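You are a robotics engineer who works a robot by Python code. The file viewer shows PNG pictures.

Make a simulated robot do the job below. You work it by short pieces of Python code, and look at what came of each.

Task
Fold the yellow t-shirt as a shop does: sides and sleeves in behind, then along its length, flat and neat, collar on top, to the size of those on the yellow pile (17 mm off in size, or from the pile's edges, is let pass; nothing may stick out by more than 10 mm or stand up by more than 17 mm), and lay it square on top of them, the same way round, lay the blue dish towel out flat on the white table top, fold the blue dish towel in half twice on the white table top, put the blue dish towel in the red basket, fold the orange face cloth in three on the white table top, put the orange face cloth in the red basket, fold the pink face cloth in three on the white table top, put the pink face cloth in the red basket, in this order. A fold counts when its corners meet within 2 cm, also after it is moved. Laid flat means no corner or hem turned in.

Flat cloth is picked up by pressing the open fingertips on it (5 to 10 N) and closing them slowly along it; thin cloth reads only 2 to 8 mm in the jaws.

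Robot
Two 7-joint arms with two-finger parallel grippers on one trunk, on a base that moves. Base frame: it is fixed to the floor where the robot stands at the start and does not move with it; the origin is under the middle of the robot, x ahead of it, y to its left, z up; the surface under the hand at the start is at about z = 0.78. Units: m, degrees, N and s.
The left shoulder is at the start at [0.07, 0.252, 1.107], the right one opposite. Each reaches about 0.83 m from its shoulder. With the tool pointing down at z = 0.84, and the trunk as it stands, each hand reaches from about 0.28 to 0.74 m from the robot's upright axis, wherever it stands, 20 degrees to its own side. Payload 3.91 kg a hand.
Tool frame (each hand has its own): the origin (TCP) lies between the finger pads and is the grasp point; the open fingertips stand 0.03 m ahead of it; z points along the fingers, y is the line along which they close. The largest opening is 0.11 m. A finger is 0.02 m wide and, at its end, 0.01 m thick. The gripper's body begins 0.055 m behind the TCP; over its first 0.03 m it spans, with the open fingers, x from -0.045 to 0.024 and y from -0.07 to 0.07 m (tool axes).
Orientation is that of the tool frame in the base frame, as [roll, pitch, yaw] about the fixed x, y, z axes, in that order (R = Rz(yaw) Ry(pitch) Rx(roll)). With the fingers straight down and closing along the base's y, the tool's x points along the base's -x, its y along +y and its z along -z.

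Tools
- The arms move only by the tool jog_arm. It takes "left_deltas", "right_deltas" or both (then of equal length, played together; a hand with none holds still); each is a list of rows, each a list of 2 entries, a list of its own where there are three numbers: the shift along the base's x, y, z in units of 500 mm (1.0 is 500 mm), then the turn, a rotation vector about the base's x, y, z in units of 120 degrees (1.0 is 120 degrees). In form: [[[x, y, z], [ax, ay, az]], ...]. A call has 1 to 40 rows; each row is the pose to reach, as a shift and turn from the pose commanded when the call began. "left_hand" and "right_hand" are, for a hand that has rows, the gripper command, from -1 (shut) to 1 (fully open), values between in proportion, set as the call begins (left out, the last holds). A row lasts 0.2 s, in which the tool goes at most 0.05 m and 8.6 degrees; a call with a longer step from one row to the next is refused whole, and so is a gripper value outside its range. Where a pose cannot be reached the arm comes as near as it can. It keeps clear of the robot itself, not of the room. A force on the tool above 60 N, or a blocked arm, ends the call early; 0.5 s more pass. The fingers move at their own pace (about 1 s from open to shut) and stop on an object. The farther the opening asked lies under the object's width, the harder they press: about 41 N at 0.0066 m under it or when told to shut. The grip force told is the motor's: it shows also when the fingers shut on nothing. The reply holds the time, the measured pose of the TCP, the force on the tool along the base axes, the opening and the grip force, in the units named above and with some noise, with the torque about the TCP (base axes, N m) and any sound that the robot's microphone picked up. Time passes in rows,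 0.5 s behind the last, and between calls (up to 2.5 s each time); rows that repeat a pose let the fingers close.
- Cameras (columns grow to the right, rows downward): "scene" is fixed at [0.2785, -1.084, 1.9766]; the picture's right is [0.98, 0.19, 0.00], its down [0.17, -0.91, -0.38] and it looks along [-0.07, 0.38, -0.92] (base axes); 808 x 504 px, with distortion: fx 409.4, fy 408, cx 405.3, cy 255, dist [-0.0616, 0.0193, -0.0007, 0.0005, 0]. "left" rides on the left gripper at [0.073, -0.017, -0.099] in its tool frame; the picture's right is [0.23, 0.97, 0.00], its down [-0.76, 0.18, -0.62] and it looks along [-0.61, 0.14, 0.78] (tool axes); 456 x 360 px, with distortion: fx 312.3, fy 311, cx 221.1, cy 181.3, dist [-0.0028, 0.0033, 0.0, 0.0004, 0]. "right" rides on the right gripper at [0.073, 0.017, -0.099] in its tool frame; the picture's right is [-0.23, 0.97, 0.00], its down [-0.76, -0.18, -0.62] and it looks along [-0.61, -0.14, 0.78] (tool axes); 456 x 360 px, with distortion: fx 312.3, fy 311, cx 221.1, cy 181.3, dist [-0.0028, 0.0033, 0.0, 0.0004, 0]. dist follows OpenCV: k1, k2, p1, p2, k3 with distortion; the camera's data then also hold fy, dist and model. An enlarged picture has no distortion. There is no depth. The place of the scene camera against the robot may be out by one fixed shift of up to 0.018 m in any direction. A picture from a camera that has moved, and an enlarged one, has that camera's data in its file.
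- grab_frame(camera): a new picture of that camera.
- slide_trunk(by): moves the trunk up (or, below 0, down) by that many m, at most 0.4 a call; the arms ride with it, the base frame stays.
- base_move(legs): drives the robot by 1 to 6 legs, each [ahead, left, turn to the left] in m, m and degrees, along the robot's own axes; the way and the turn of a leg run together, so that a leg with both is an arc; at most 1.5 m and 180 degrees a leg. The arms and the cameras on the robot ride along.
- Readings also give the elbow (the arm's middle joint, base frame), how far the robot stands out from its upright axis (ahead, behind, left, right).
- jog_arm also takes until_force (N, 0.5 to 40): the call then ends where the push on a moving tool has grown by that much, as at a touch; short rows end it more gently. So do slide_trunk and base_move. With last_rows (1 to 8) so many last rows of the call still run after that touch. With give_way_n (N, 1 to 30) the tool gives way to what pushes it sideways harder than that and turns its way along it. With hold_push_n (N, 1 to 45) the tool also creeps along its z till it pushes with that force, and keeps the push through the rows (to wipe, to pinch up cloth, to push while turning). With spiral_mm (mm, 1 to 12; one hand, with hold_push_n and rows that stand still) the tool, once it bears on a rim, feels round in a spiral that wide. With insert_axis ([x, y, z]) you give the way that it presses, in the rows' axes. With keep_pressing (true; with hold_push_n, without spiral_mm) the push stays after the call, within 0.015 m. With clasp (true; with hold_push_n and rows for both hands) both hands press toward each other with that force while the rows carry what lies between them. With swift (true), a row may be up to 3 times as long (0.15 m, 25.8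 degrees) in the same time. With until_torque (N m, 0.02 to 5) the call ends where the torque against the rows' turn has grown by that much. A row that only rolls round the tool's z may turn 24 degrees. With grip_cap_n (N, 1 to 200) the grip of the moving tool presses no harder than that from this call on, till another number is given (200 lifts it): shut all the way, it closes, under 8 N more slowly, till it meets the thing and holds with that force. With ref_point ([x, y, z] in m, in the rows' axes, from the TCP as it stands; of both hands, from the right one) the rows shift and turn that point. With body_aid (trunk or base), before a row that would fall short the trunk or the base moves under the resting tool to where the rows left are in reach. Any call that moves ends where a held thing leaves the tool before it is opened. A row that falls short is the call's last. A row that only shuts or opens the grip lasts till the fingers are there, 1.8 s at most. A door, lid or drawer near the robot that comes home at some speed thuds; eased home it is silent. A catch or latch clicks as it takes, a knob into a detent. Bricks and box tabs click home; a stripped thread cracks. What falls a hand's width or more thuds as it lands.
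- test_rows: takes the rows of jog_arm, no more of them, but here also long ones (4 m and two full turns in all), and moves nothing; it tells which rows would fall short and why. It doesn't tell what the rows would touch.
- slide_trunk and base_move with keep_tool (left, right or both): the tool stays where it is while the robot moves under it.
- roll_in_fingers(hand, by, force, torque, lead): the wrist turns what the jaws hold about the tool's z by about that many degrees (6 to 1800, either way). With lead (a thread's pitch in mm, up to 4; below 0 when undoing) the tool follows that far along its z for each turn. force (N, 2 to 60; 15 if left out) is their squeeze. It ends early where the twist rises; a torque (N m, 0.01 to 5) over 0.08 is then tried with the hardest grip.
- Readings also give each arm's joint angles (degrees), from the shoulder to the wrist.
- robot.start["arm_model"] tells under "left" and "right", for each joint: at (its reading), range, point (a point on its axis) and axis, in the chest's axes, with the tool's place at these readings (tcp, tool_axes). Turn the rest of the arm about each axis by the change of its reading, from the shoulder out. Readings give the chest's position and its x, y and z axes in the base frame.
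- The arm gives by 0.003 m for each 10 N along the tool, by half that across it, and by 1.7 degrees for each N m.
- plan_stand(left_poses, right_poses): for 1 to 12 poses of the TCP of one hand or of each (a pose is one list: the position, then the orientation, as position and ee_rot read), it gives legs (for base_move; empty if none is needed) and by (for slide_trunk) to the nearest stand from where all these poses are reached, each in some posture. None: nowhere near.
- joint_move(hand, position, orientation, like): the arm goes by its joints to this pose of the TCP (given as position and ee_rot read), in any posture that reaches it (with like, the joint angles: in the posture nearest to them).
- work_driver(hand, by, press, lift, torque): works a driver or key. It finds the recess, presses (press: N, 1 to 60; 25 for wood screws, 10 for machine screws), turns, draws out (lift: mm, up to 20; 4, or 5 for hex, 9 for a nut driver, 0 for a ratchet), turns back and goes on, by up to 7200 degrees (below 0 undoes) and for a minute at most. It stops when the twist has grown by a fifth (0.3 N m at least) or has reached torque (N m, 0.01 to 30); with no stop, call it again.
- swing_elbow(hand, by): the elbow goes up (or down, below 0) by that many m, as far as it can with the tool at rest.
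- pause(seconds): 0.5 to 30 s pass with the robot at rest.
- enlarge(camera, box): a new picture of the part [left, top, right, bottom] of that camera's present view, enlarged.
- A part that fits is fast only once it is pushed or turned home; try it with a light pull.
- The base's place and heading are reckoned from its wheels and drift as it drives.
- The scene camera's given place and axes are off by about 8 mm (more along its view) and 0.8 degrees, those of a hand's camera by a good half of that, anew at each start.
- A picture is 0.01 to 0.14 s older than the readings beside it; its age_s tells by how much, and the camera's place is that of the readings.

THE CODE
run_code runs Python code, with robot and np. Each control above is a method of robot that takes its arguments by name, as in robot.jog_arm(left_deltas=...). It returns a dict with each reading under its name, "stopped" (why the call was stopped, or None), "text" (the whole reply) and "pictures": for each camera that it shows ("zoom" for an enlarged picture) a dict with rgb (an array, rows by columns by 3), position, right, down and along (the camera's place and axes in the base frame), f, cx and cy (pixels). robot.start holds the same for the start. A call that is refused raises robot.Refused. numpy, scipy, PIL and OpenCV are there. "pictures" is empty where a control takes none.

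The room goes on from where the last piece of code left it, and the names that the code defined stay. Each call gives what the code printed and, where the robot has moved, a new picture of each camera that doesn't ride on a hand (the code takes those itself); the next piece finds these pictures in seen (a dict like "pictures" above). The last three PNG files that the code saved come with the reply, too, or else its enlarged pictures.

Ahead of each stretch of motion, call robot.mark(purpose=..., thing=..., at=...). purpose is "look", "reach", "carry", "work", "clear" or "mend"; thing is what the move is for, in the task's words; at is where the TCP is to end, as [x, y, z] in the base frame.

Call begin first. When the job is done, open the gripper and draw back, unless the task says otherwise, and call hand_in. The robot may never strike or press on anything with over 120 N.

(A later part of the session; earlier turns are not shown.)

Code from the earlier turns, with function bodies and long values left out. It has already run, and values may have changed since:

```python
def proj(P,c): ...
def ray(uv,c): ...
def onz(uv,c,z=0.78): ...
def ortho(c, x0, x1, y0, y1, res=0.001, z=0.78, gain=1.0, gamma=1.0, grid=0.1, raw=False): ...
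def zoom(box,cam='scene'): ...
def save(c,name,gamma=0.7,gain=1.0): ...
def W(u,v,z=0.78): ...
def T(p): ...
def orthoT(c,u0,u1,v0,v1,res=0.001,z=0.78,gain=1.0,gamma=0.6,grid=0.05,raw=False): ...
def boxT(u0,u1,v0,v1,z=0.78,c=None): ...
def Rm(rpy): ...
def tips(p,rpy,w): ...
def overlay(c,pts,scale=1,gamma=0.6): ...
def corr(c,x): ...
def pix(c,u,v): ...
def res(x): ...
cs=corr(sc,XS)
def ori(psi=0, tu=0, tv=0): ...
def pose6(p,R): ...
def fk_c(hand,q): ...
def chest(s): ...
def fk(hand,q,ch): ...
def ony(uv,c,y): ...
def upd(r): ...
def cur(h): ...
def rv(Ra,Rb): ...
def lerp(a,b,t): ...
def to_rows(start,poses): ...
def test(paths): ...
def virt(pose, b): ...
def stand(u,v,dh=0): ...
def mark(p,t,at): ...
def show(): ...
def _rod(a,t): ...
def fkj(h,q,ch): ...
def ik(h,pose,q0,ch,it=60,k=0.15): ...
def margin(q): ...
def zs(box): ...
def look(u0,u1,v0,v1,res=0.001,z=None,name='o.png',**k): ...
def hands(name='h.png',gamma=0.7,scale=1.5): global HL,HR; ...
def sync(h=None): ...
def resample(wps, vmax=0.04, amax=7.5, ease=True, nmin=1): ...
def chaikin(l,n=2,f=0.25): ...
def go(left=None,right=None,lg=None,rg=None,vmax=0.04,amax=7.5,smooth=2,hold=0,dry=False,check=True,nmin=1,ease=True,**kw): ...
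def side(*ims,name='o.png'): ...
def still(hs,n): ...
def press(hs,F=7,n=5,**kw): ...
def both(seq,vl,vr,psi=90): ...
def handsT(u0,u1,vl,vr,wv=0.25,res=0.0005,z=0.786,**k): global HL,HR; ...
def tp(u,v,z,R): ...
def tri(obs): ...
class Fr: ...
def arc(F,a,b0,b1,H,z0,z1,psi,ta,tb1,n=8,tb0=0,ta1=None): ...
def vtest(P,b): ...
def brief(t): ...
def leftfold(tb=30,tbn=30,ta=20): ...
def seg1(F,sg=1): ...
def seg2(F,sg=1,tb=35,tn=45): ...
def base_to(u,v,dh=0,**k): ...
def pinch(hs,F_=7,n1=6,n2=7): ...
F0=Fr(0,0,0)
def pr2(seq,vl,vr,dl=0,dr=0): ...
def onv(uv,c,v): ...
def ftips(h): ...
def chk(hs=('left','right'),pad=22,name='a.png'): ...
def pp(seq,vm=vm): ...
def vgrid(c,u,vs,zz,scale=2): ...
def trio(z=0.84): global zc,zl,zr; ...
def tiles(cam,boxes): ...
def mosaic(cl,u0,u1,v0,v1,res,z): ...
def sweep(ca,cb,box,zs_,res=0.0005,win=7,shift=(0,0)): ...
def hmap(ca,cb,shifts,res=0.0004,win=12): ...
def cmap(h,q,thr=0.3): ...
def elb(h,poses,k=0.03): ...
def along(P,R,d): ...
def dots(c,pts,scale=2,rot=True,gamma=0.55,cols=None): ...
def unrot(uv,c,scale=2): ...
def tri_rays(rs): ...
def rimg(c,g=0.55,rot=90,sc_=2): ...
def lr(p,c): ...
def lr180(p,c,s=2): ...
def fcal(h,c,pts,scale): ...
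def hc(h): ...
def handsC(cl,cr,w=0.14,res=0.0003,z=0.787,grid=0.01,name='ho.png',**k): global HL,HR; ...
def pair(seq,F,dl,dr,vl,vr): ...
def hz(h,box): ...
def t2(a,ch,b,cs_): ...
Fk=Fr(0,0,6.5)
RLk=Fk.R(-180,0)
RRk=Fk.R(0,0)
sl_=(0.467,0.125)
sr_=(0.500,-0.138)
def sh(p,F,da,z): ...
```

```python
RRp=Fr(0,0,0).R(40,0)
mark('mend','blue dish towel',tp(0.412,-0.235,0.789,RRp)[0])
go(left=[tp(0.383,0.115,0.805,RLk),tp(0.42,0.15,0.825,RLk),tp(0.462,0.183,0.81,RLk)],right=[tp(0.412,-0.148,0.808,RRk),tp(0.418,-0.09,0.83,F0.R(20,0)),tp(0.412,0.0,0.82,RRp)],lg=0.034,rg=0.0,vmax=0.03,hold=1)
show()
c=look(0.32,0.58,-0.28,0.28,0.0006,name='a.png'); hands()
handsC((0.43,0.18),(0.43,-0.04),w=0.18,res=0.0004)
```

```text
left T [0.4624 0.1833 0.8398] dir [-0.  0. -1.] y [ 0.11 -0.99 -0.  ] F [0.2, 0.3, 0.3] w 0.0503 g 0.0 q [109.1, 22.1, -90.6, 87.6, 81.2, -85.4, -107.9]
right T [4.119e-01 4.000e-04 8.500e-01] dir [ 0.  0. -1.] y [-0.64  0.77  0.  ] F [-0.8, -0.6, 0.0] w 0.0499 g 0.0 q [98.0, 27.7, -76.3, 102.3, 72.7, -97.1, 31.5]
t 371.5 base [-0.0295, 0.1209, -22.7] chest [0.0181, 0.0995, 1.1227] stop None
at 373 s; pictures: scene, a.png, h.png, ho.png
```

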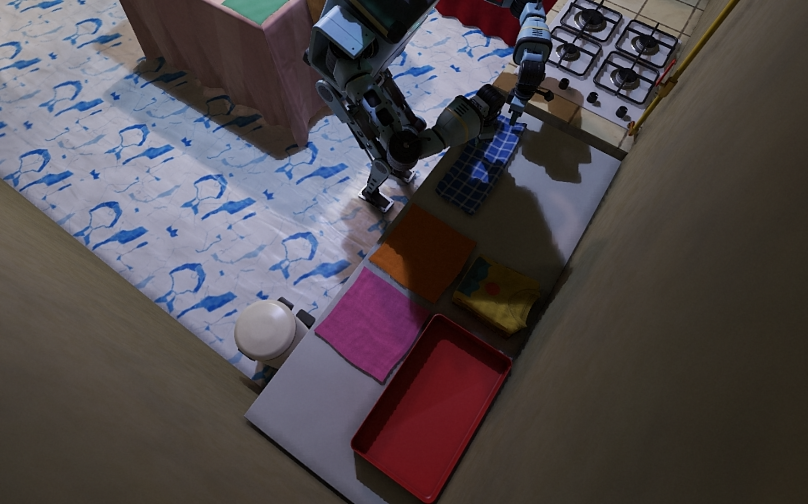

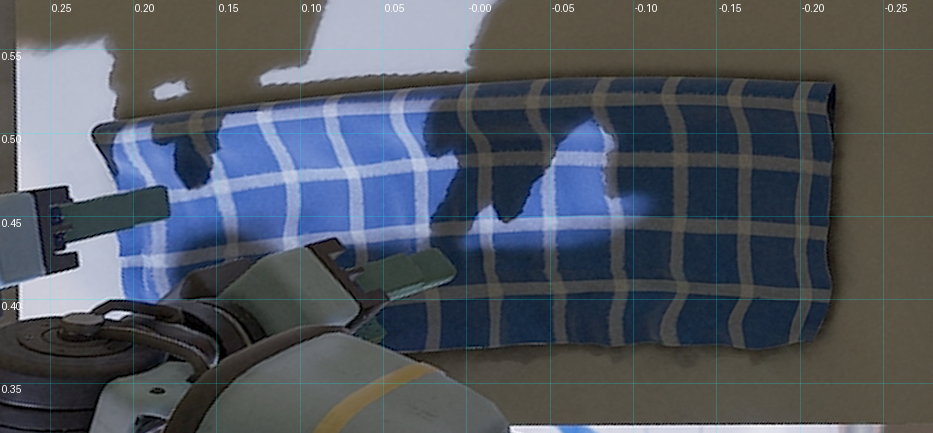

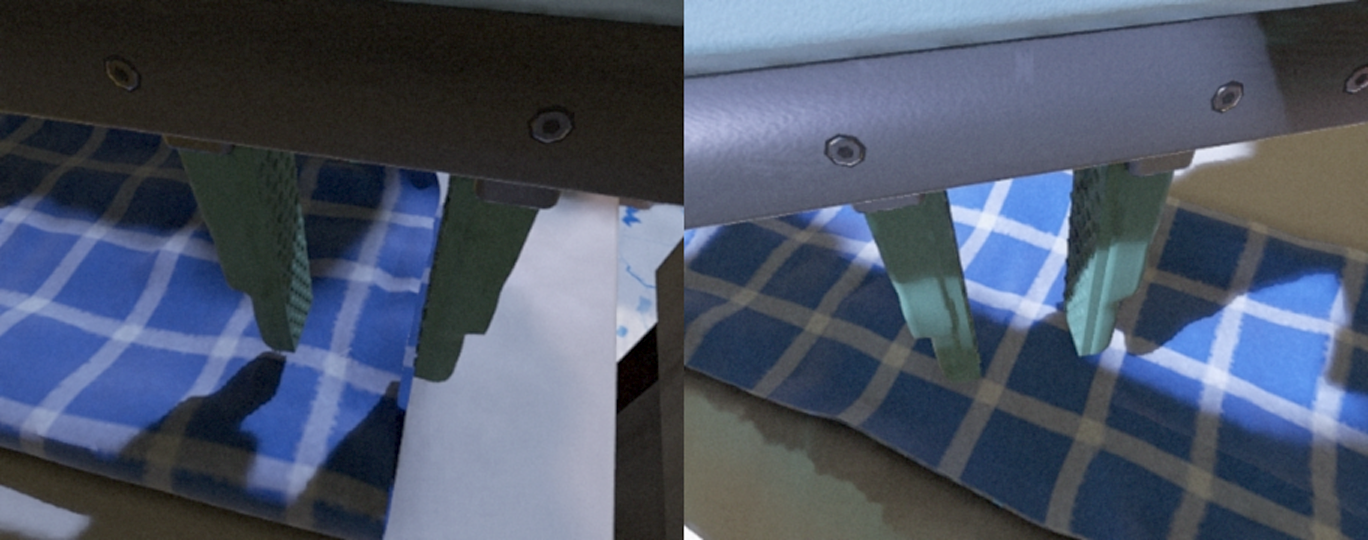

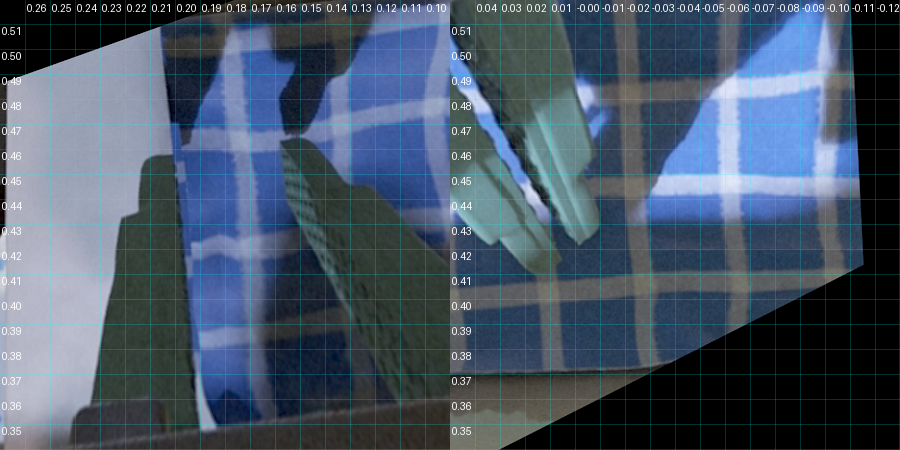

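```python
sr=zs(boxT(0.35,0.55,-0.25,-0.14,0.79,cs)); save(sr,'c.png',0.45,1.3)
orthoT(sr,0.35,0.55,-0.25,-0.14,0.00025,0.786,gain=1.4,gamma=0.45,grid=0.01).save('a.png')
zl=hz('left',[130,100,290,230]); rimg(zl,0.5,180,2).save('b.png')
```

```text
at 373 s; pictures: c.png, a.png, b.png
```

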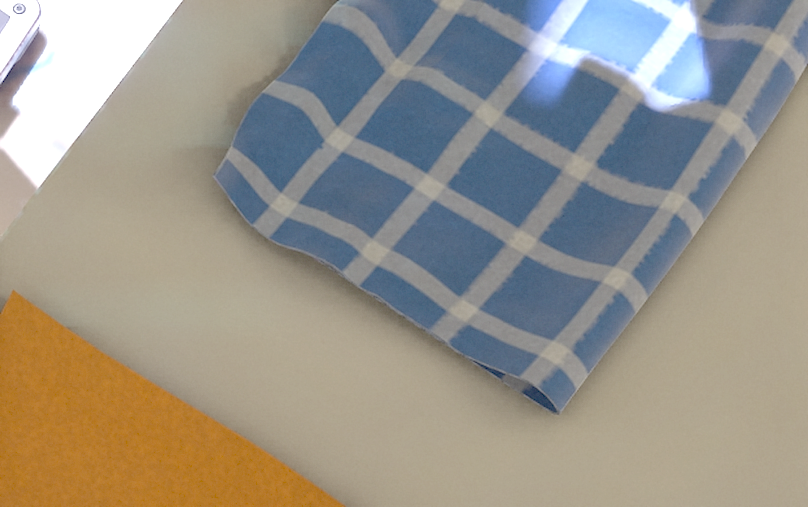

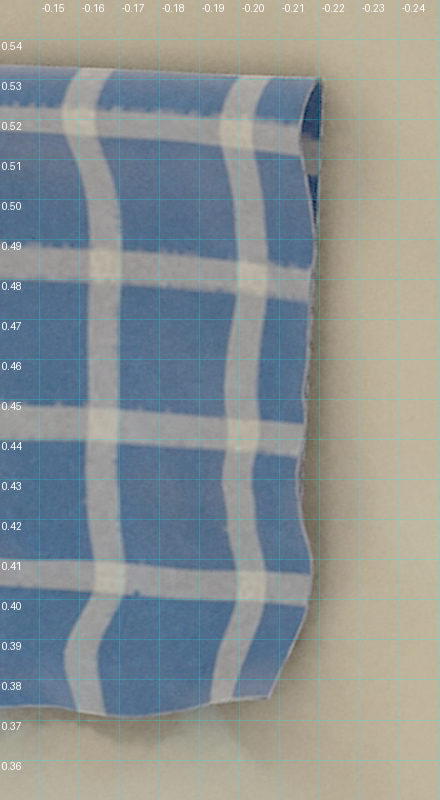

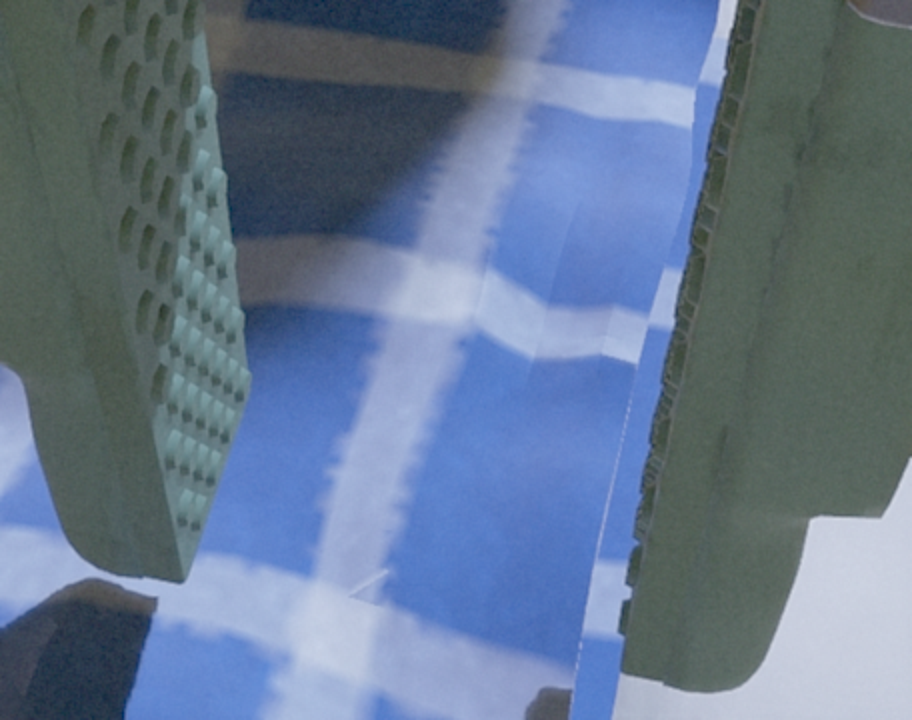

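```python
RR0=F0.R(0,0)
gb=(0.376,-0.183)
mark('mend','blue dish towel',tp(*gb,0.785,RR0)[0])
go(right=[tp(0.39,-0.12,0.825,F0.R(10,0)),tp(*gb,0.815,RR0)],rg=0.028,vmax=0.035,hold=1,grip_cap_n=25)
show()
handsC((0.43,0.18),(0.40,-0.185),w=0.14,res=0.0003); hands()
sl=zs(boxT(0.32,0.53,0.12,0.25,0.79,cs)); orthoT(sl,0.32,0.53,0.12,0.25,0.0003,0.786,gain=1.2,gamma=0.45,grid=0.01).save('a.png')
```

```text
left T [0.4622 0.1829 0.8397] dir [-0.  0. -1.] y [ 0.11 -0.99 -0.  ] F [0.0, 0.1, 0.5] w 0.0335 g 0.2 q [109.0, 22.0, -90.7, 87.5, 81.1, -85.3, -107.9]
right T [ 0.3754 -0.1832  0.8451] dir [ 0.01 -0.   -1.  ] y [ 0.  1. -0.] F [-0.7, -0.3, 0.2] w 0.0281 g 0.1 q [89.3, 58.1, -68.3, 116.7, 74.6, -93.1, 55.6]
t 374.8 base [-0.0295, 0.121, -22.7] chest [0.018, 0.0999, 1.1236] stop None
at 375 s; pictures: scene, ho.png, h.png, a.png
```

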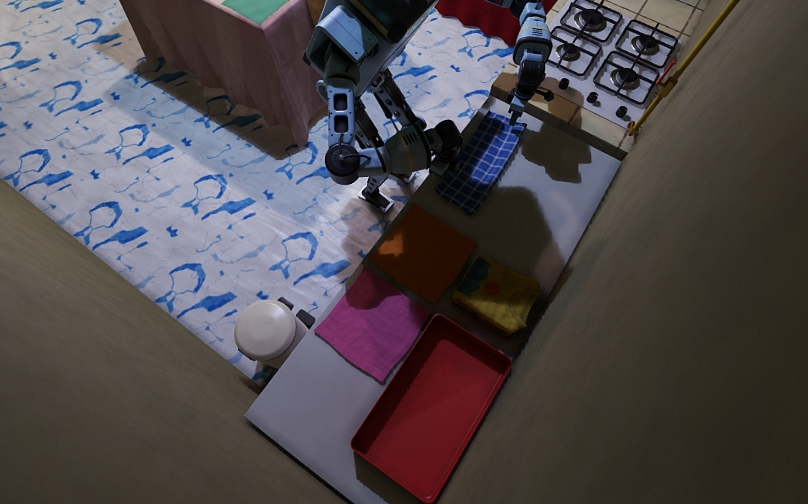

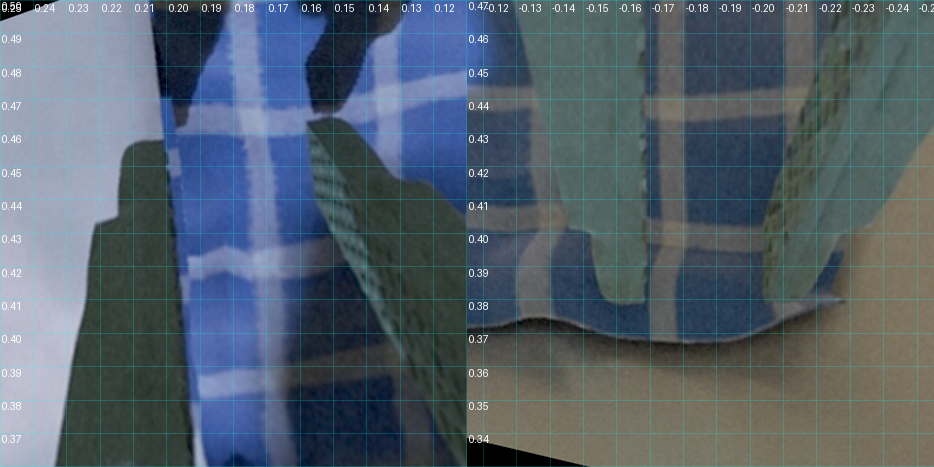

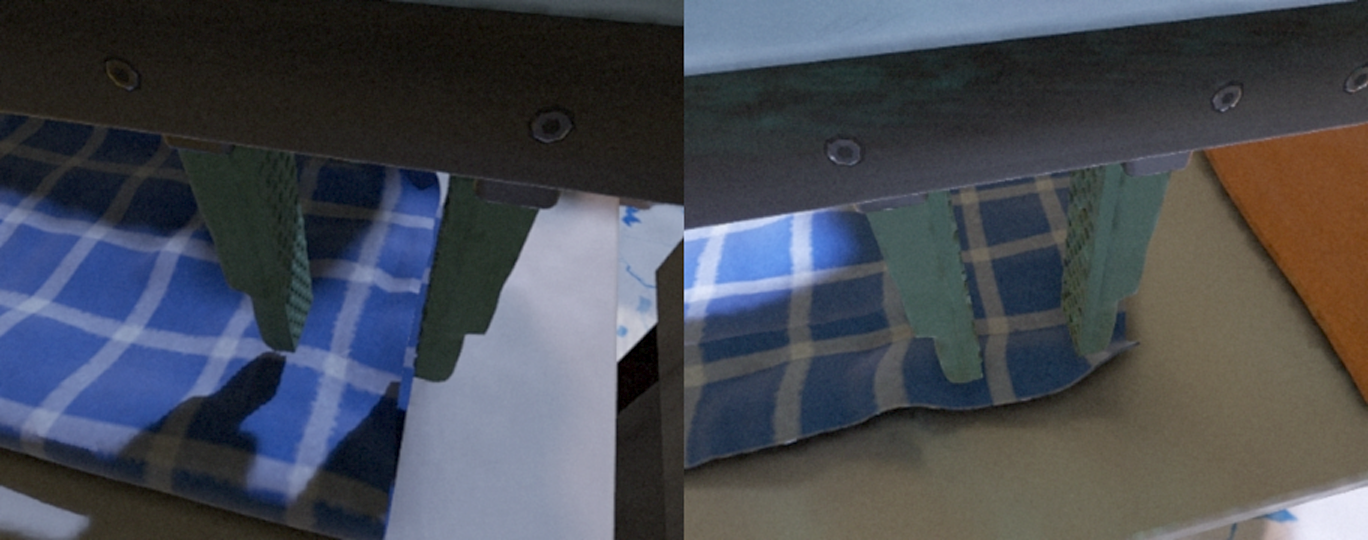

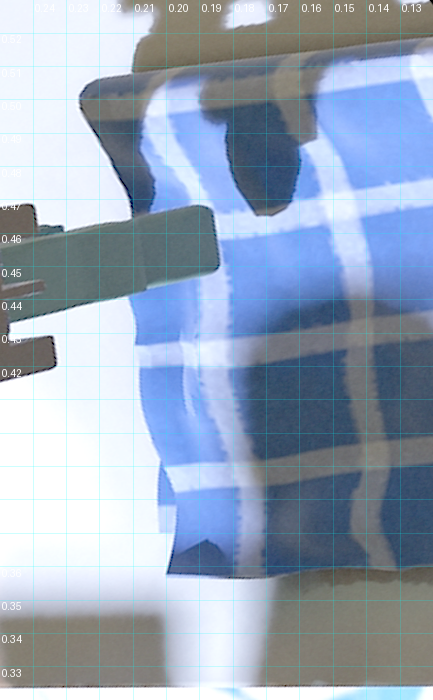

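```python
gb=(0.373,-0.184)
go(right=[tp(*gb,0.80,RR0),tp(*gb,0.787,RR0)],vmax=0.02)
pinch(['right'],7,4,6)
show(); hands()
```

```text
tips at {'right': 0.7835} {'right': [-2.0, -0.5, 8.9]} widths {'right': 0.0023}
left T [0.4621 0.1832 0.8397] dir [-0.  0. -1.] y [ 0.11 -0.99 -0.  ] F [0.1, 0.2, 0.2] w 0.0335 g 0.0 q [109.0, 22.0, -90.7, 87.5, 81.1, -85.3, -107.8]
right T [ 0.3731 -0.1837  0.8136] dir [ 0.01 -0.   -1.  ] y [ 0.  1. -0.] F [0.4, 0.1, 6.6] w 0.0023 g 16.8 q [87.4, 58.1, -71.6, 115.6, 71.5, -88.9, 55.4]
t 379.9 base [-0.0295, 0.121, -22.7] chest [0.0179, 0.1003, 1.1232] stop None
at 380 s; pictures: scene, h.png
```

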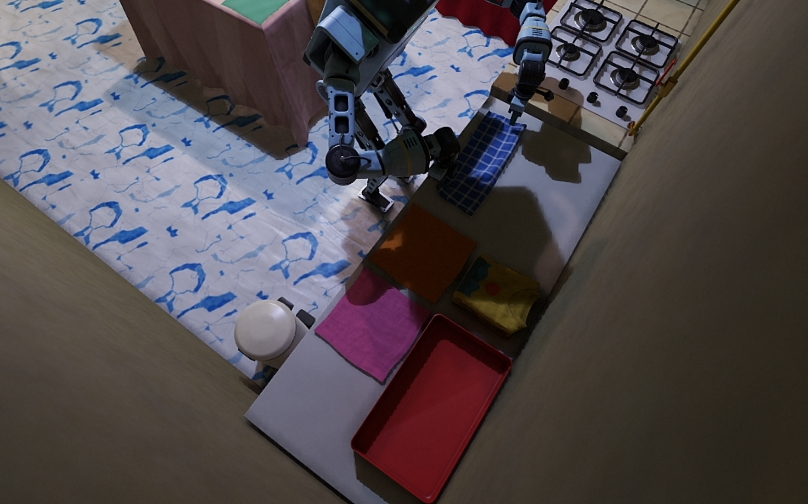

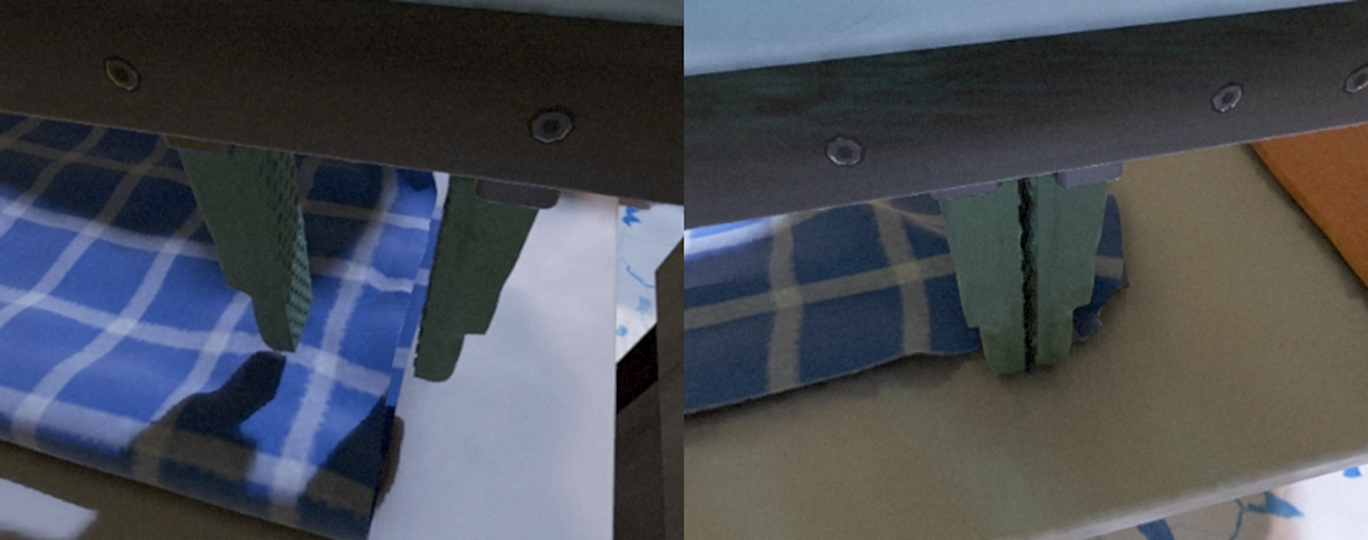

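```python
mark('mend','blue dish towel',tp(0.39,-0.184,0.79,RR0)[0])
go(right=[tp(0.378,-0.183,0.81,RR0),tp(0.40,-0.175,0.855,F0.R(0,8)),tp(0.455,-0.158,0.90,F0.R(0,20))],rg=0,grip_cap_n=25,vmax=0.022,hold=1)
show()
c=look(0.32,0.58,-0.28,0.28,0.0006,name='a.png'); hands()
```

```text
left T [0.4623 0.183  0.8396] dir [-0.  0. -1.] y [ 0.11 -0.99 -0.  ] F [0.1, 0.2, 0.2] w 0.0335 g 0.1 q [109.0, 22.0, -90.7, 87.5, 81.1, -85.3, -107.8]
right T [ 0.4443 -0.1583  0.9247] dir [ 0.34 -0.   -0.94] y [-0.  1. -0.] F [-0.5, 0.0, -0.2] w 0.002 g 25.1 q [97.8, 54.2, -66.2, 117.7, 64.9, -91.1, 58.4]
t 382.0 base [-0.0295, 0.121, -22.7] chest [0.0182, 0.0999, 1.1233] stop None
at 382 s; pictures: scene, a.png, h.png
```

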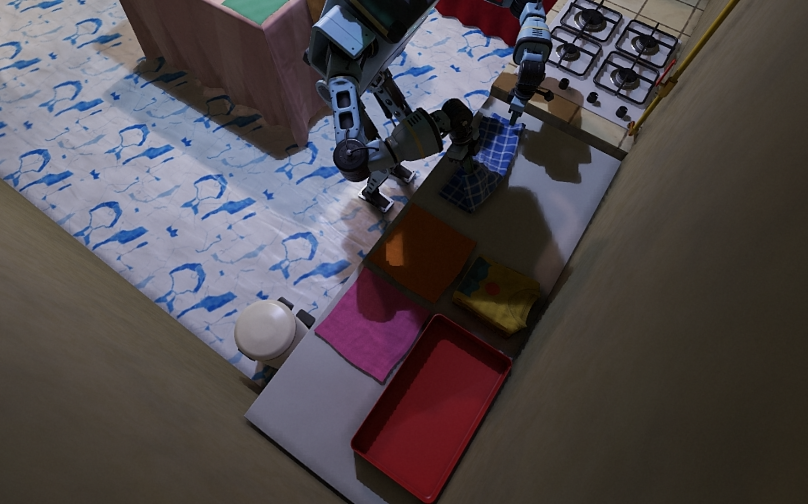

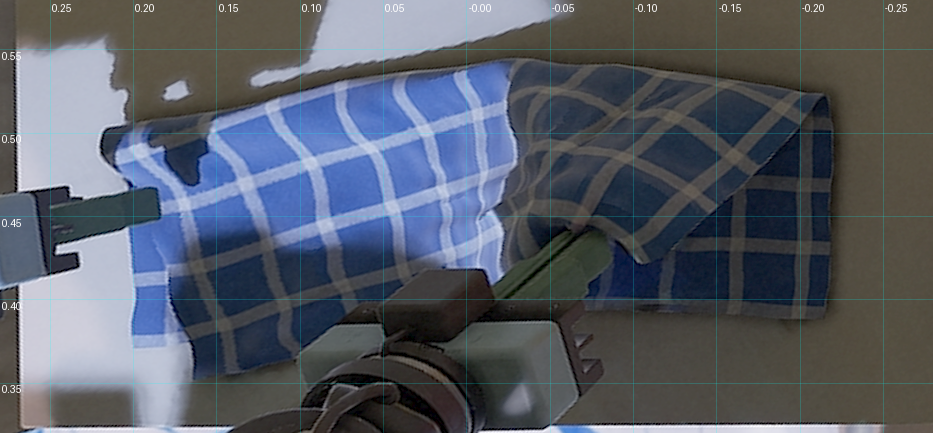

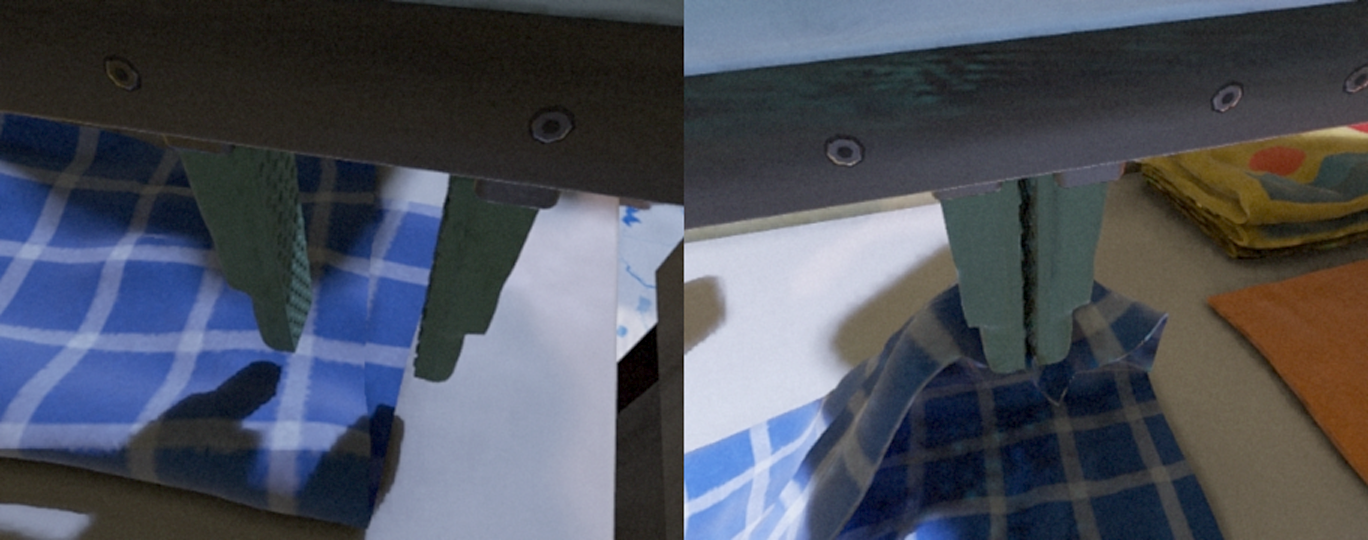

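```python
gc=(0.358,0.135)
mark('mend','blue dish towel',tp(*gc,0.785,RLk)[0])
go(left=[tp(0.42,0.16,0.825,RLk),tp(*gc,0.815,RLk)],lg=0.028,vmax=0.03,hold=1)
handsC((0.38,0.14),(0.43,-0.18),w=0.14,res=0.0003); hands()
sl=zs(boxT(0.32,0.53,0.05,0.25,0.79,cs)); orthoT(sl,0.32,0.53,0.05,0.25,0.0003,0.786,gain=1.2,gamma=0.45,grid=0.01).save('a.png')
```

```text
at 384 s; pictures: scene, ho.png, h.png, a.png
```

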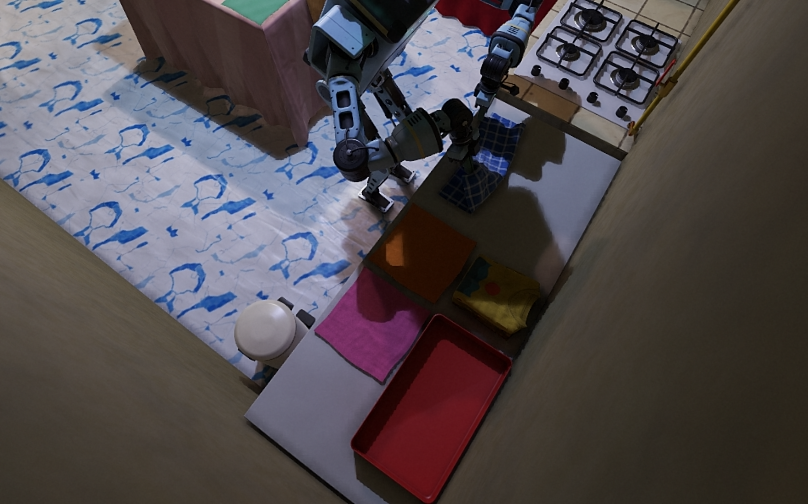

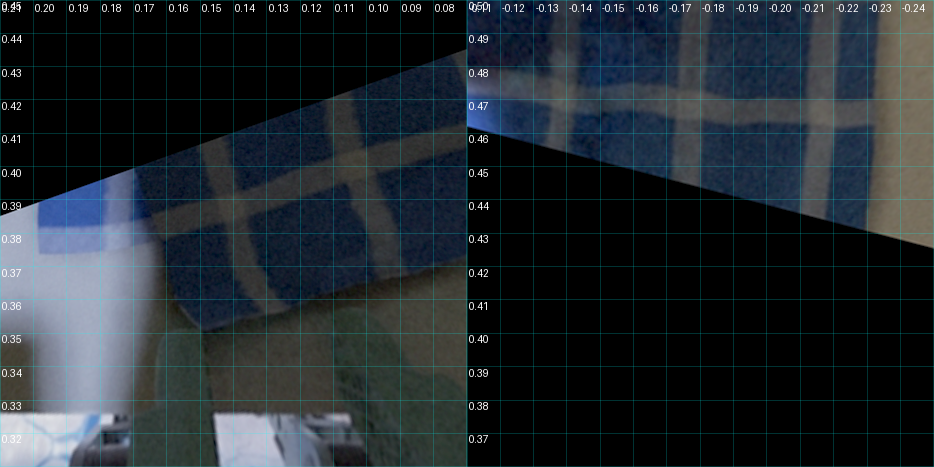

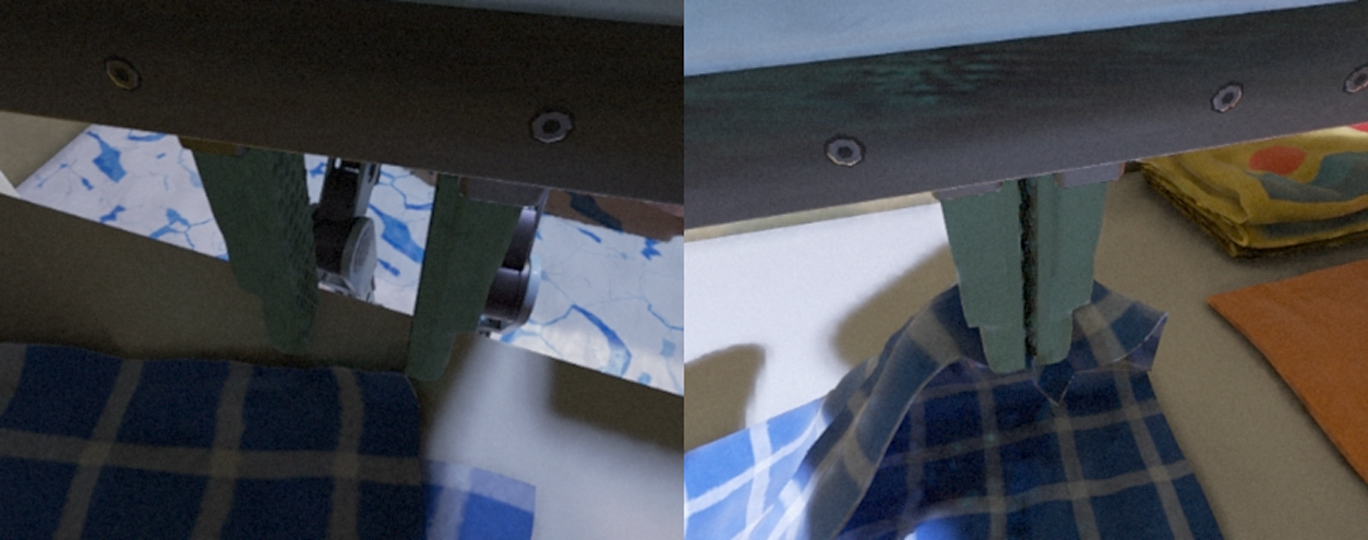

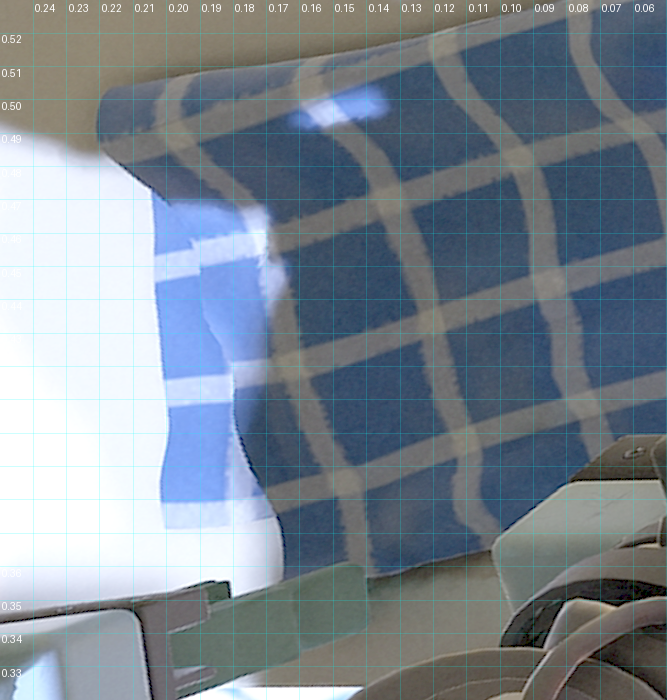

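```python
RLc=Fr(0,0,13).R(-180,0)
gc=(0.365,0.128)
go(left=[tp(*gc,0.80,RLc),tp(*gc,0.787,RLc)],vmax=0.02)
pinch(['left'],7,4,6)
show(); hands()
```

```text
tips at {'left': 0.7845} {'left': [-0.2, 1.8, 7.4]} widths {'left': 0.0}
left T [0.3651 0.1275 0.8147] dir [ 0. -0. -1.] y [ 0.22 -0.97  0.  ] F [0.0, 0.5, 6.8] w 0.0 g 28.0 q [105.0, 18.6, -93.3, 103.0, 75.3, -85.4, -81.9]
right T [ 0.4439 -0.1585  0.9248] dir [ 0.34  0.   -0.94] y [-0.  1.  0.] F [-0.8, 0.0, -0.1] w 0.002 g 25.5 q [97.6, 54.2, -66.3, 117.6, 64.8, -91.0, 58.4]
t 388.8 base [-0.0295, 0.1209, -22.7] chest [0.0176, 0.1001, 1.1241] stop None
at 389 s; pictures: scene, h.png
```

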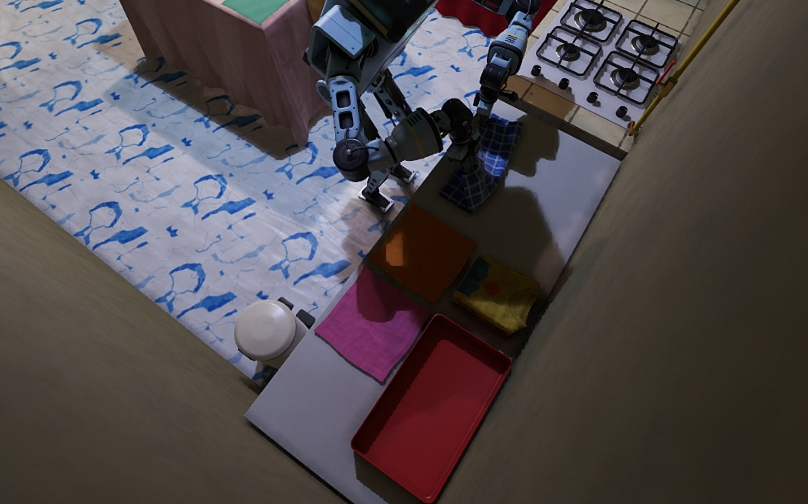

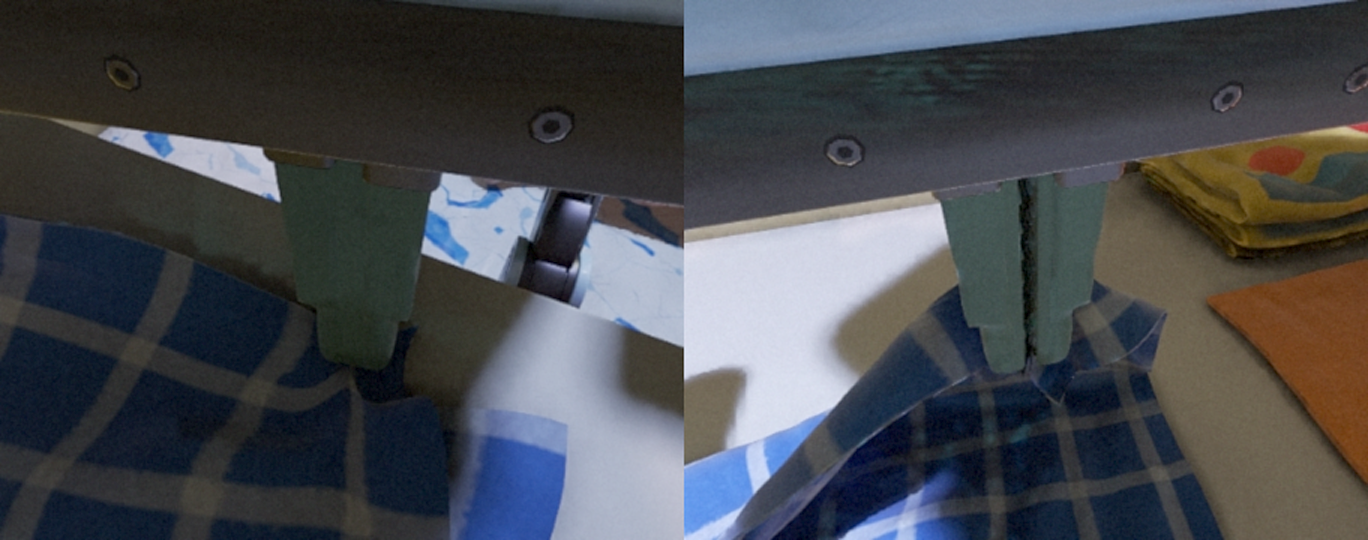

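```python
go(left=[tp(0.365,0.128,0.80,RLc),tp(0.367,0.125,0.81,RLc)],right=[tp(0.45,-0.15,0.89,F0.R(0,20)),tp(0.445,-0.14,0.875,F0.R(0,18))],lg=0.035,vmax=0.012,hold=2)
show()
handsC((0.38,0.14),(0.43,-0.18),w=0.14,res=0.0003,gain=1.4); hands()
```

```text
left T [0.3669 0.1253 0.8363] dir [-0.01  0.   -1.  ] y [ 0.22 -0.97 -0.  ] F [0.2, 0.3, 0.1] w 0.0351 g 0.0 q [106.7, 18.3, -91.5, 103.1, 78.0, -87.6, -82.0]
right T [ 0.435  -0.1407  0.8998] dir [ 0.31 -0.   -0.95] y [-0.  1. -0.] F [-0.3, -0.2, -0.2] w 0.002 g 25.4 q [95.4, 51.8, -67.8, 118.0, 63.0, -91.2, 61.1]
t 390.1 base [-0.0295, 0.1209, -22.7] chest [0.0178, 0.1, 1.1241] stop None
at 390 s; pictures: scene, ho.png, h.png
```

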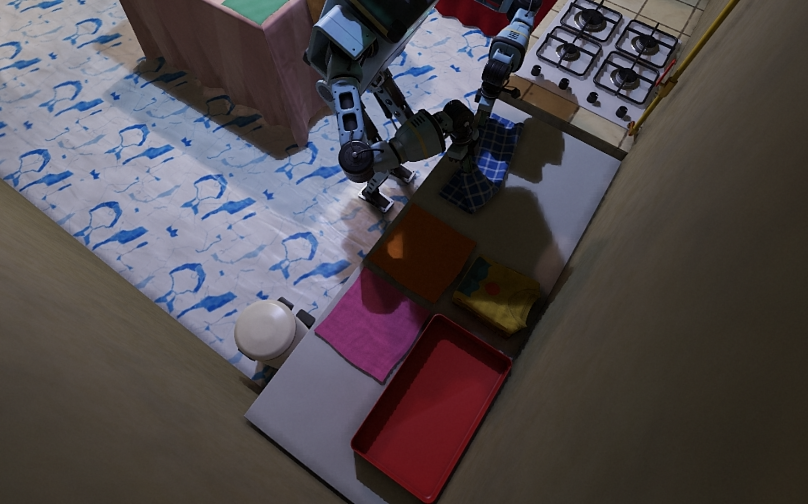

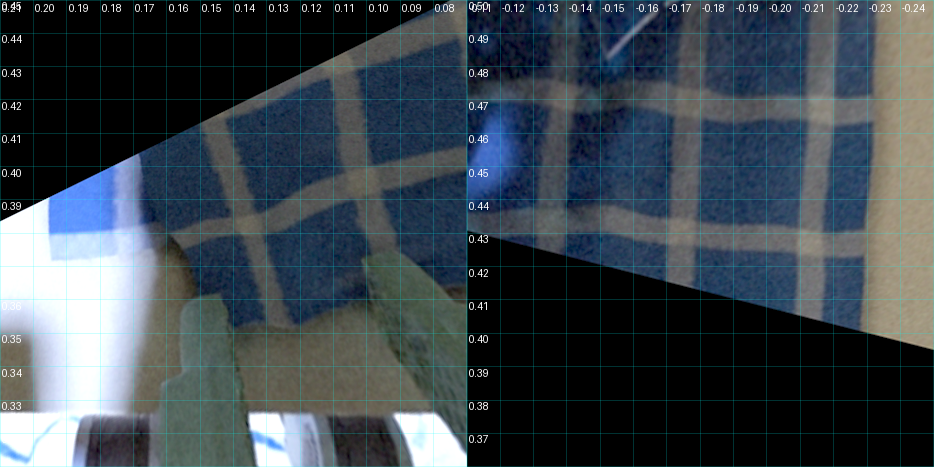

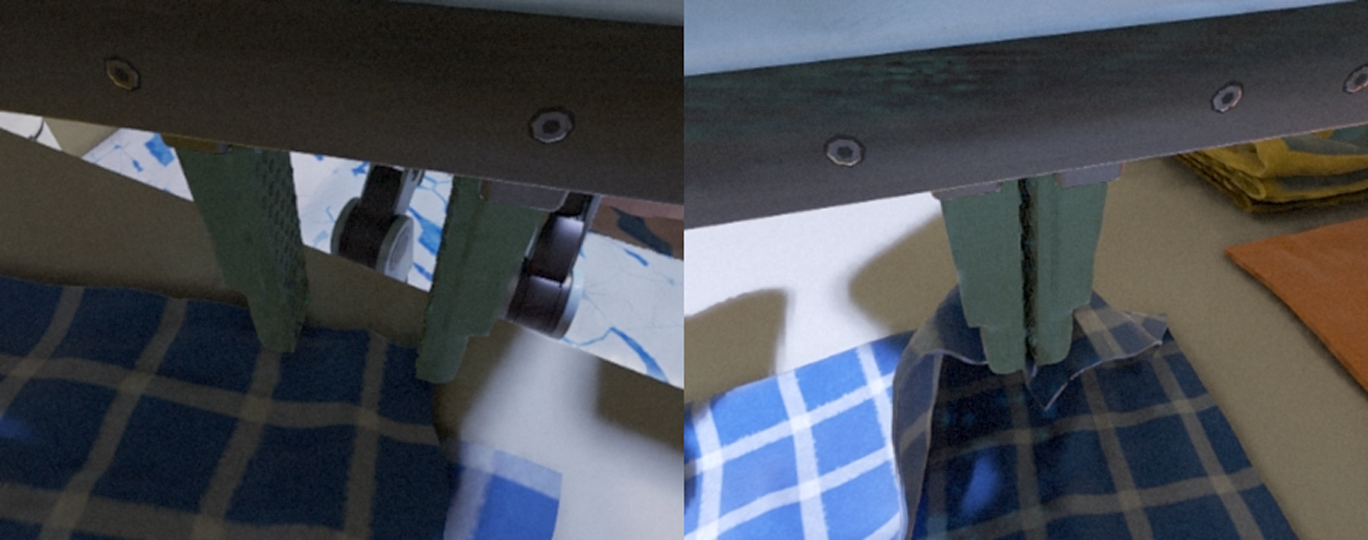

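```python
gc=(0.3645,0.122)
go(left=[tp(*gc,0.797,RLc),tp(*gc,0.7865,RLc)],vmax=0.02)
pinch(['left'],8.5,4,7)
show(); hands()
```

```text
tips at {'left': 0.7845} {'left': [0.3, 2.0, 7.6]} widths {'left': 0.0027}
left T [0.3639 0.1214 0.8146] dir [ 0. -0. -1.] y [ 0.23 -0.97  0.  ] F [0.5, -0.6, 6.6] w 0.0027 g 9.4 q [104.5, 17.6, -92.8, 102.4, 75.1, -85.9, -81.5]
right T [ 0.4351 -0.1401  0.9003] dir [ 0.31 -0.   -0.95] y [-0.  1. -0.] F [-0.4, -0.3, -0.3] w 0.002 g 25.2 q [95.5, 51.7, -67.8, 117.9, 63.1, -91.3, 61.0]
t 395.8 base [-0.0295, 0.1209, -22.7] chest [0.0175, 0.1001, 1.1241] stop None
at 396 s; pictures: scene, h.png
```

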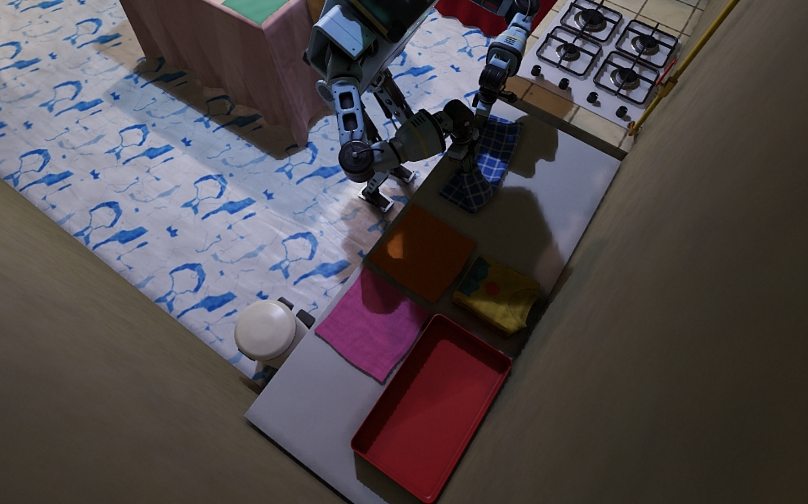

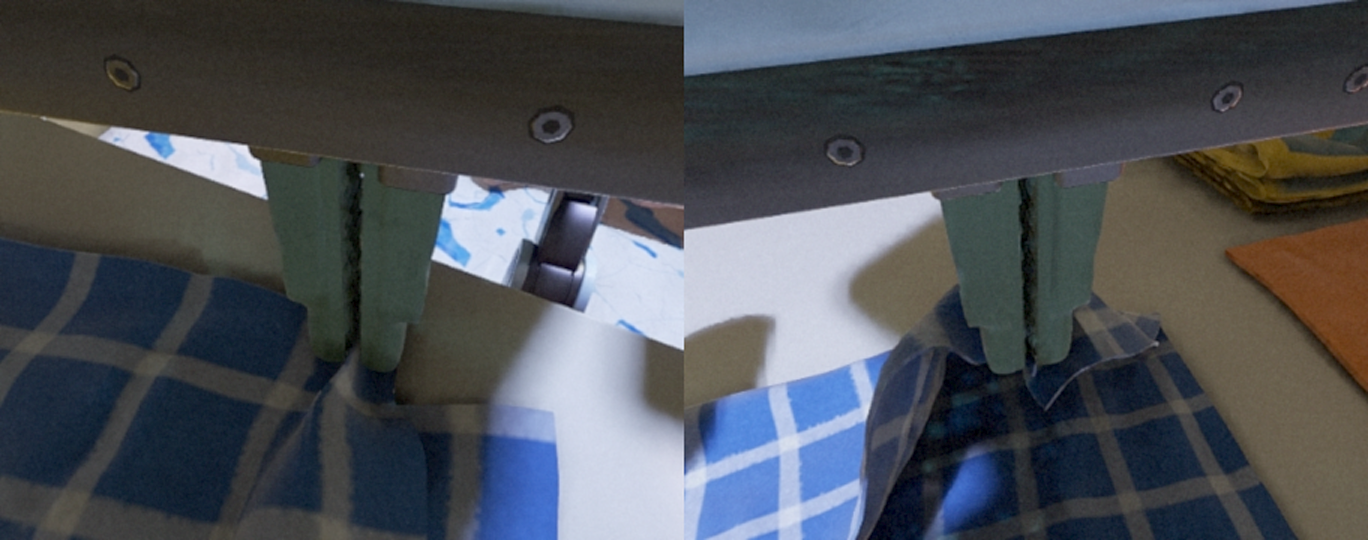

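```python
def RLt(a,t): return Fr(0,0,a).R(-180,t)
def RRt(a,t): return Fr(0,0,a).R(0,t)
mark('work','blue dish towel',tp(0.39,-0.171,0.79,RR0)[0])
go(left=[tp(0.372,0.127,0.815,RLt(11,2)),tp(0.41,0.14,0.875,RLt(6,12)),tp(0.485,0.15,0.918,RLt(2,25))],right=[tp(0.45,-0.145,0.88,RRt(0,19)),tp(0.47,-0.158,0.90,RRt(1,22)),tp(0.497,-0.171,0.918,RRt(2,25))],lg=0,rg=0,grip_cap_n=25,vmax=0.022,hold=1)
show()
c=look(0.32,0.60,-0.28,0.28,0.0006,name='a.png'); hands()
```

```text
left T [0.473  0.1503 0.942 ] dir [ 0.42  0.02 -0.91] y [ 0.04 -1.   -0.  ] F [0.0, 0.2, -0.1] w 0.0023 g 23.0 q [119.2, 21.2, -90.4, 102.4, 65.7, -87.1, -96.2]
right T [ 0.4845 -0.1719  0.9416] dir [ 0.41  0.01 -0.91] y [-0.03  1.   -0.  ] F [-0.4, 0.3, -0.6] w 0.002 g 25.6 q [98.7, 53.4, -64.4, 111.6, 63.0, -87.7, 51.1]
t 398.5 base [-0.0295, 0.1209, -22.7] chest [0.0181, 0.0998, 1.1233] stop None
at 399 s; pictures: scene, a.png, h.png
```

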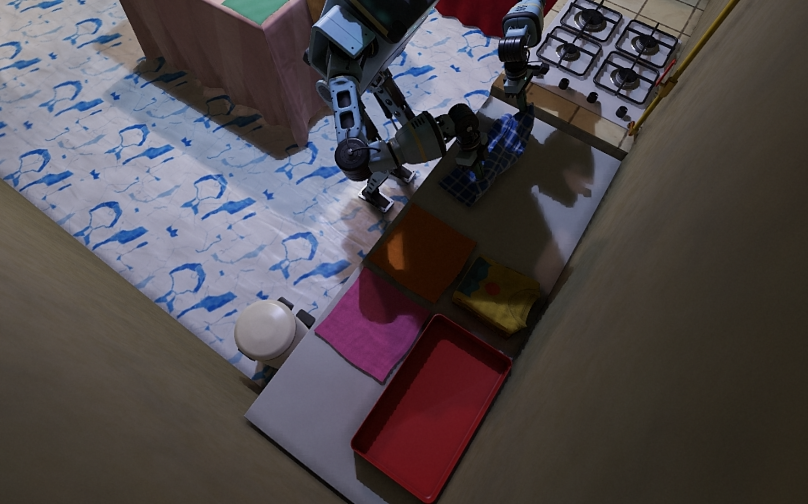

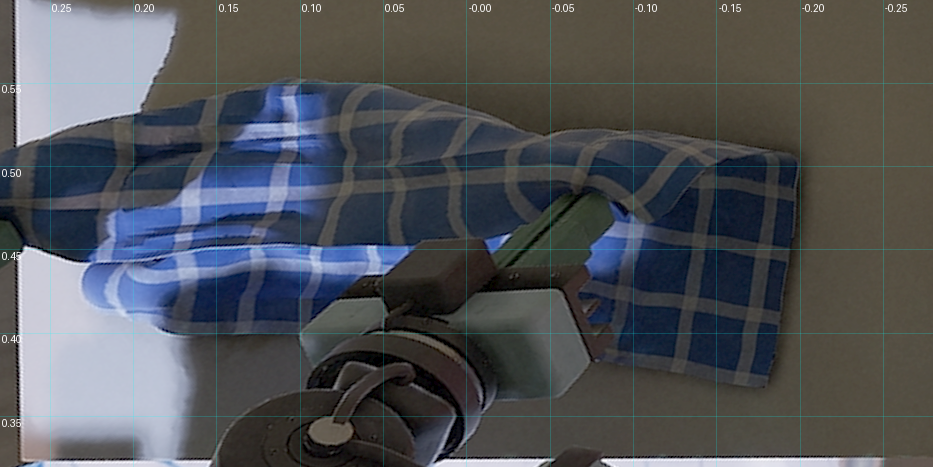

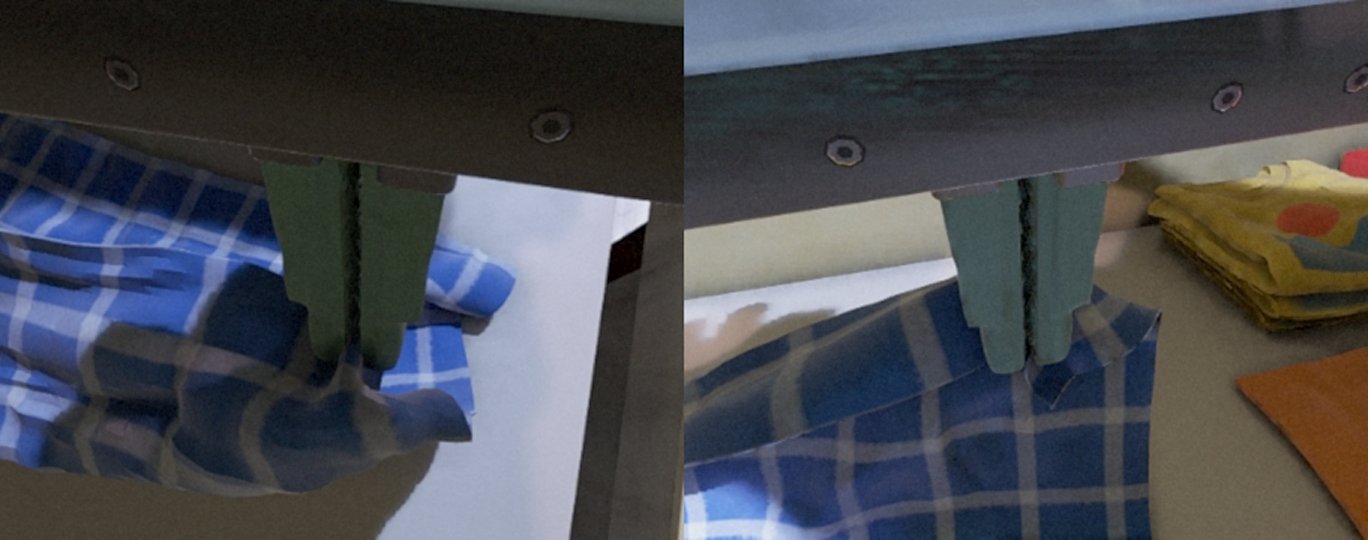

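```python
zl=hz('left',[80,20,260,230]); rimg(zl,0.5,180,2).save('b.png')
sl=zs(boxT(0.36,0.58,0.02,0.33,0.79,cs)); save(sl,'a.png',0.5)
```

```text
at 399 s; pictures: b.png, a.png
```

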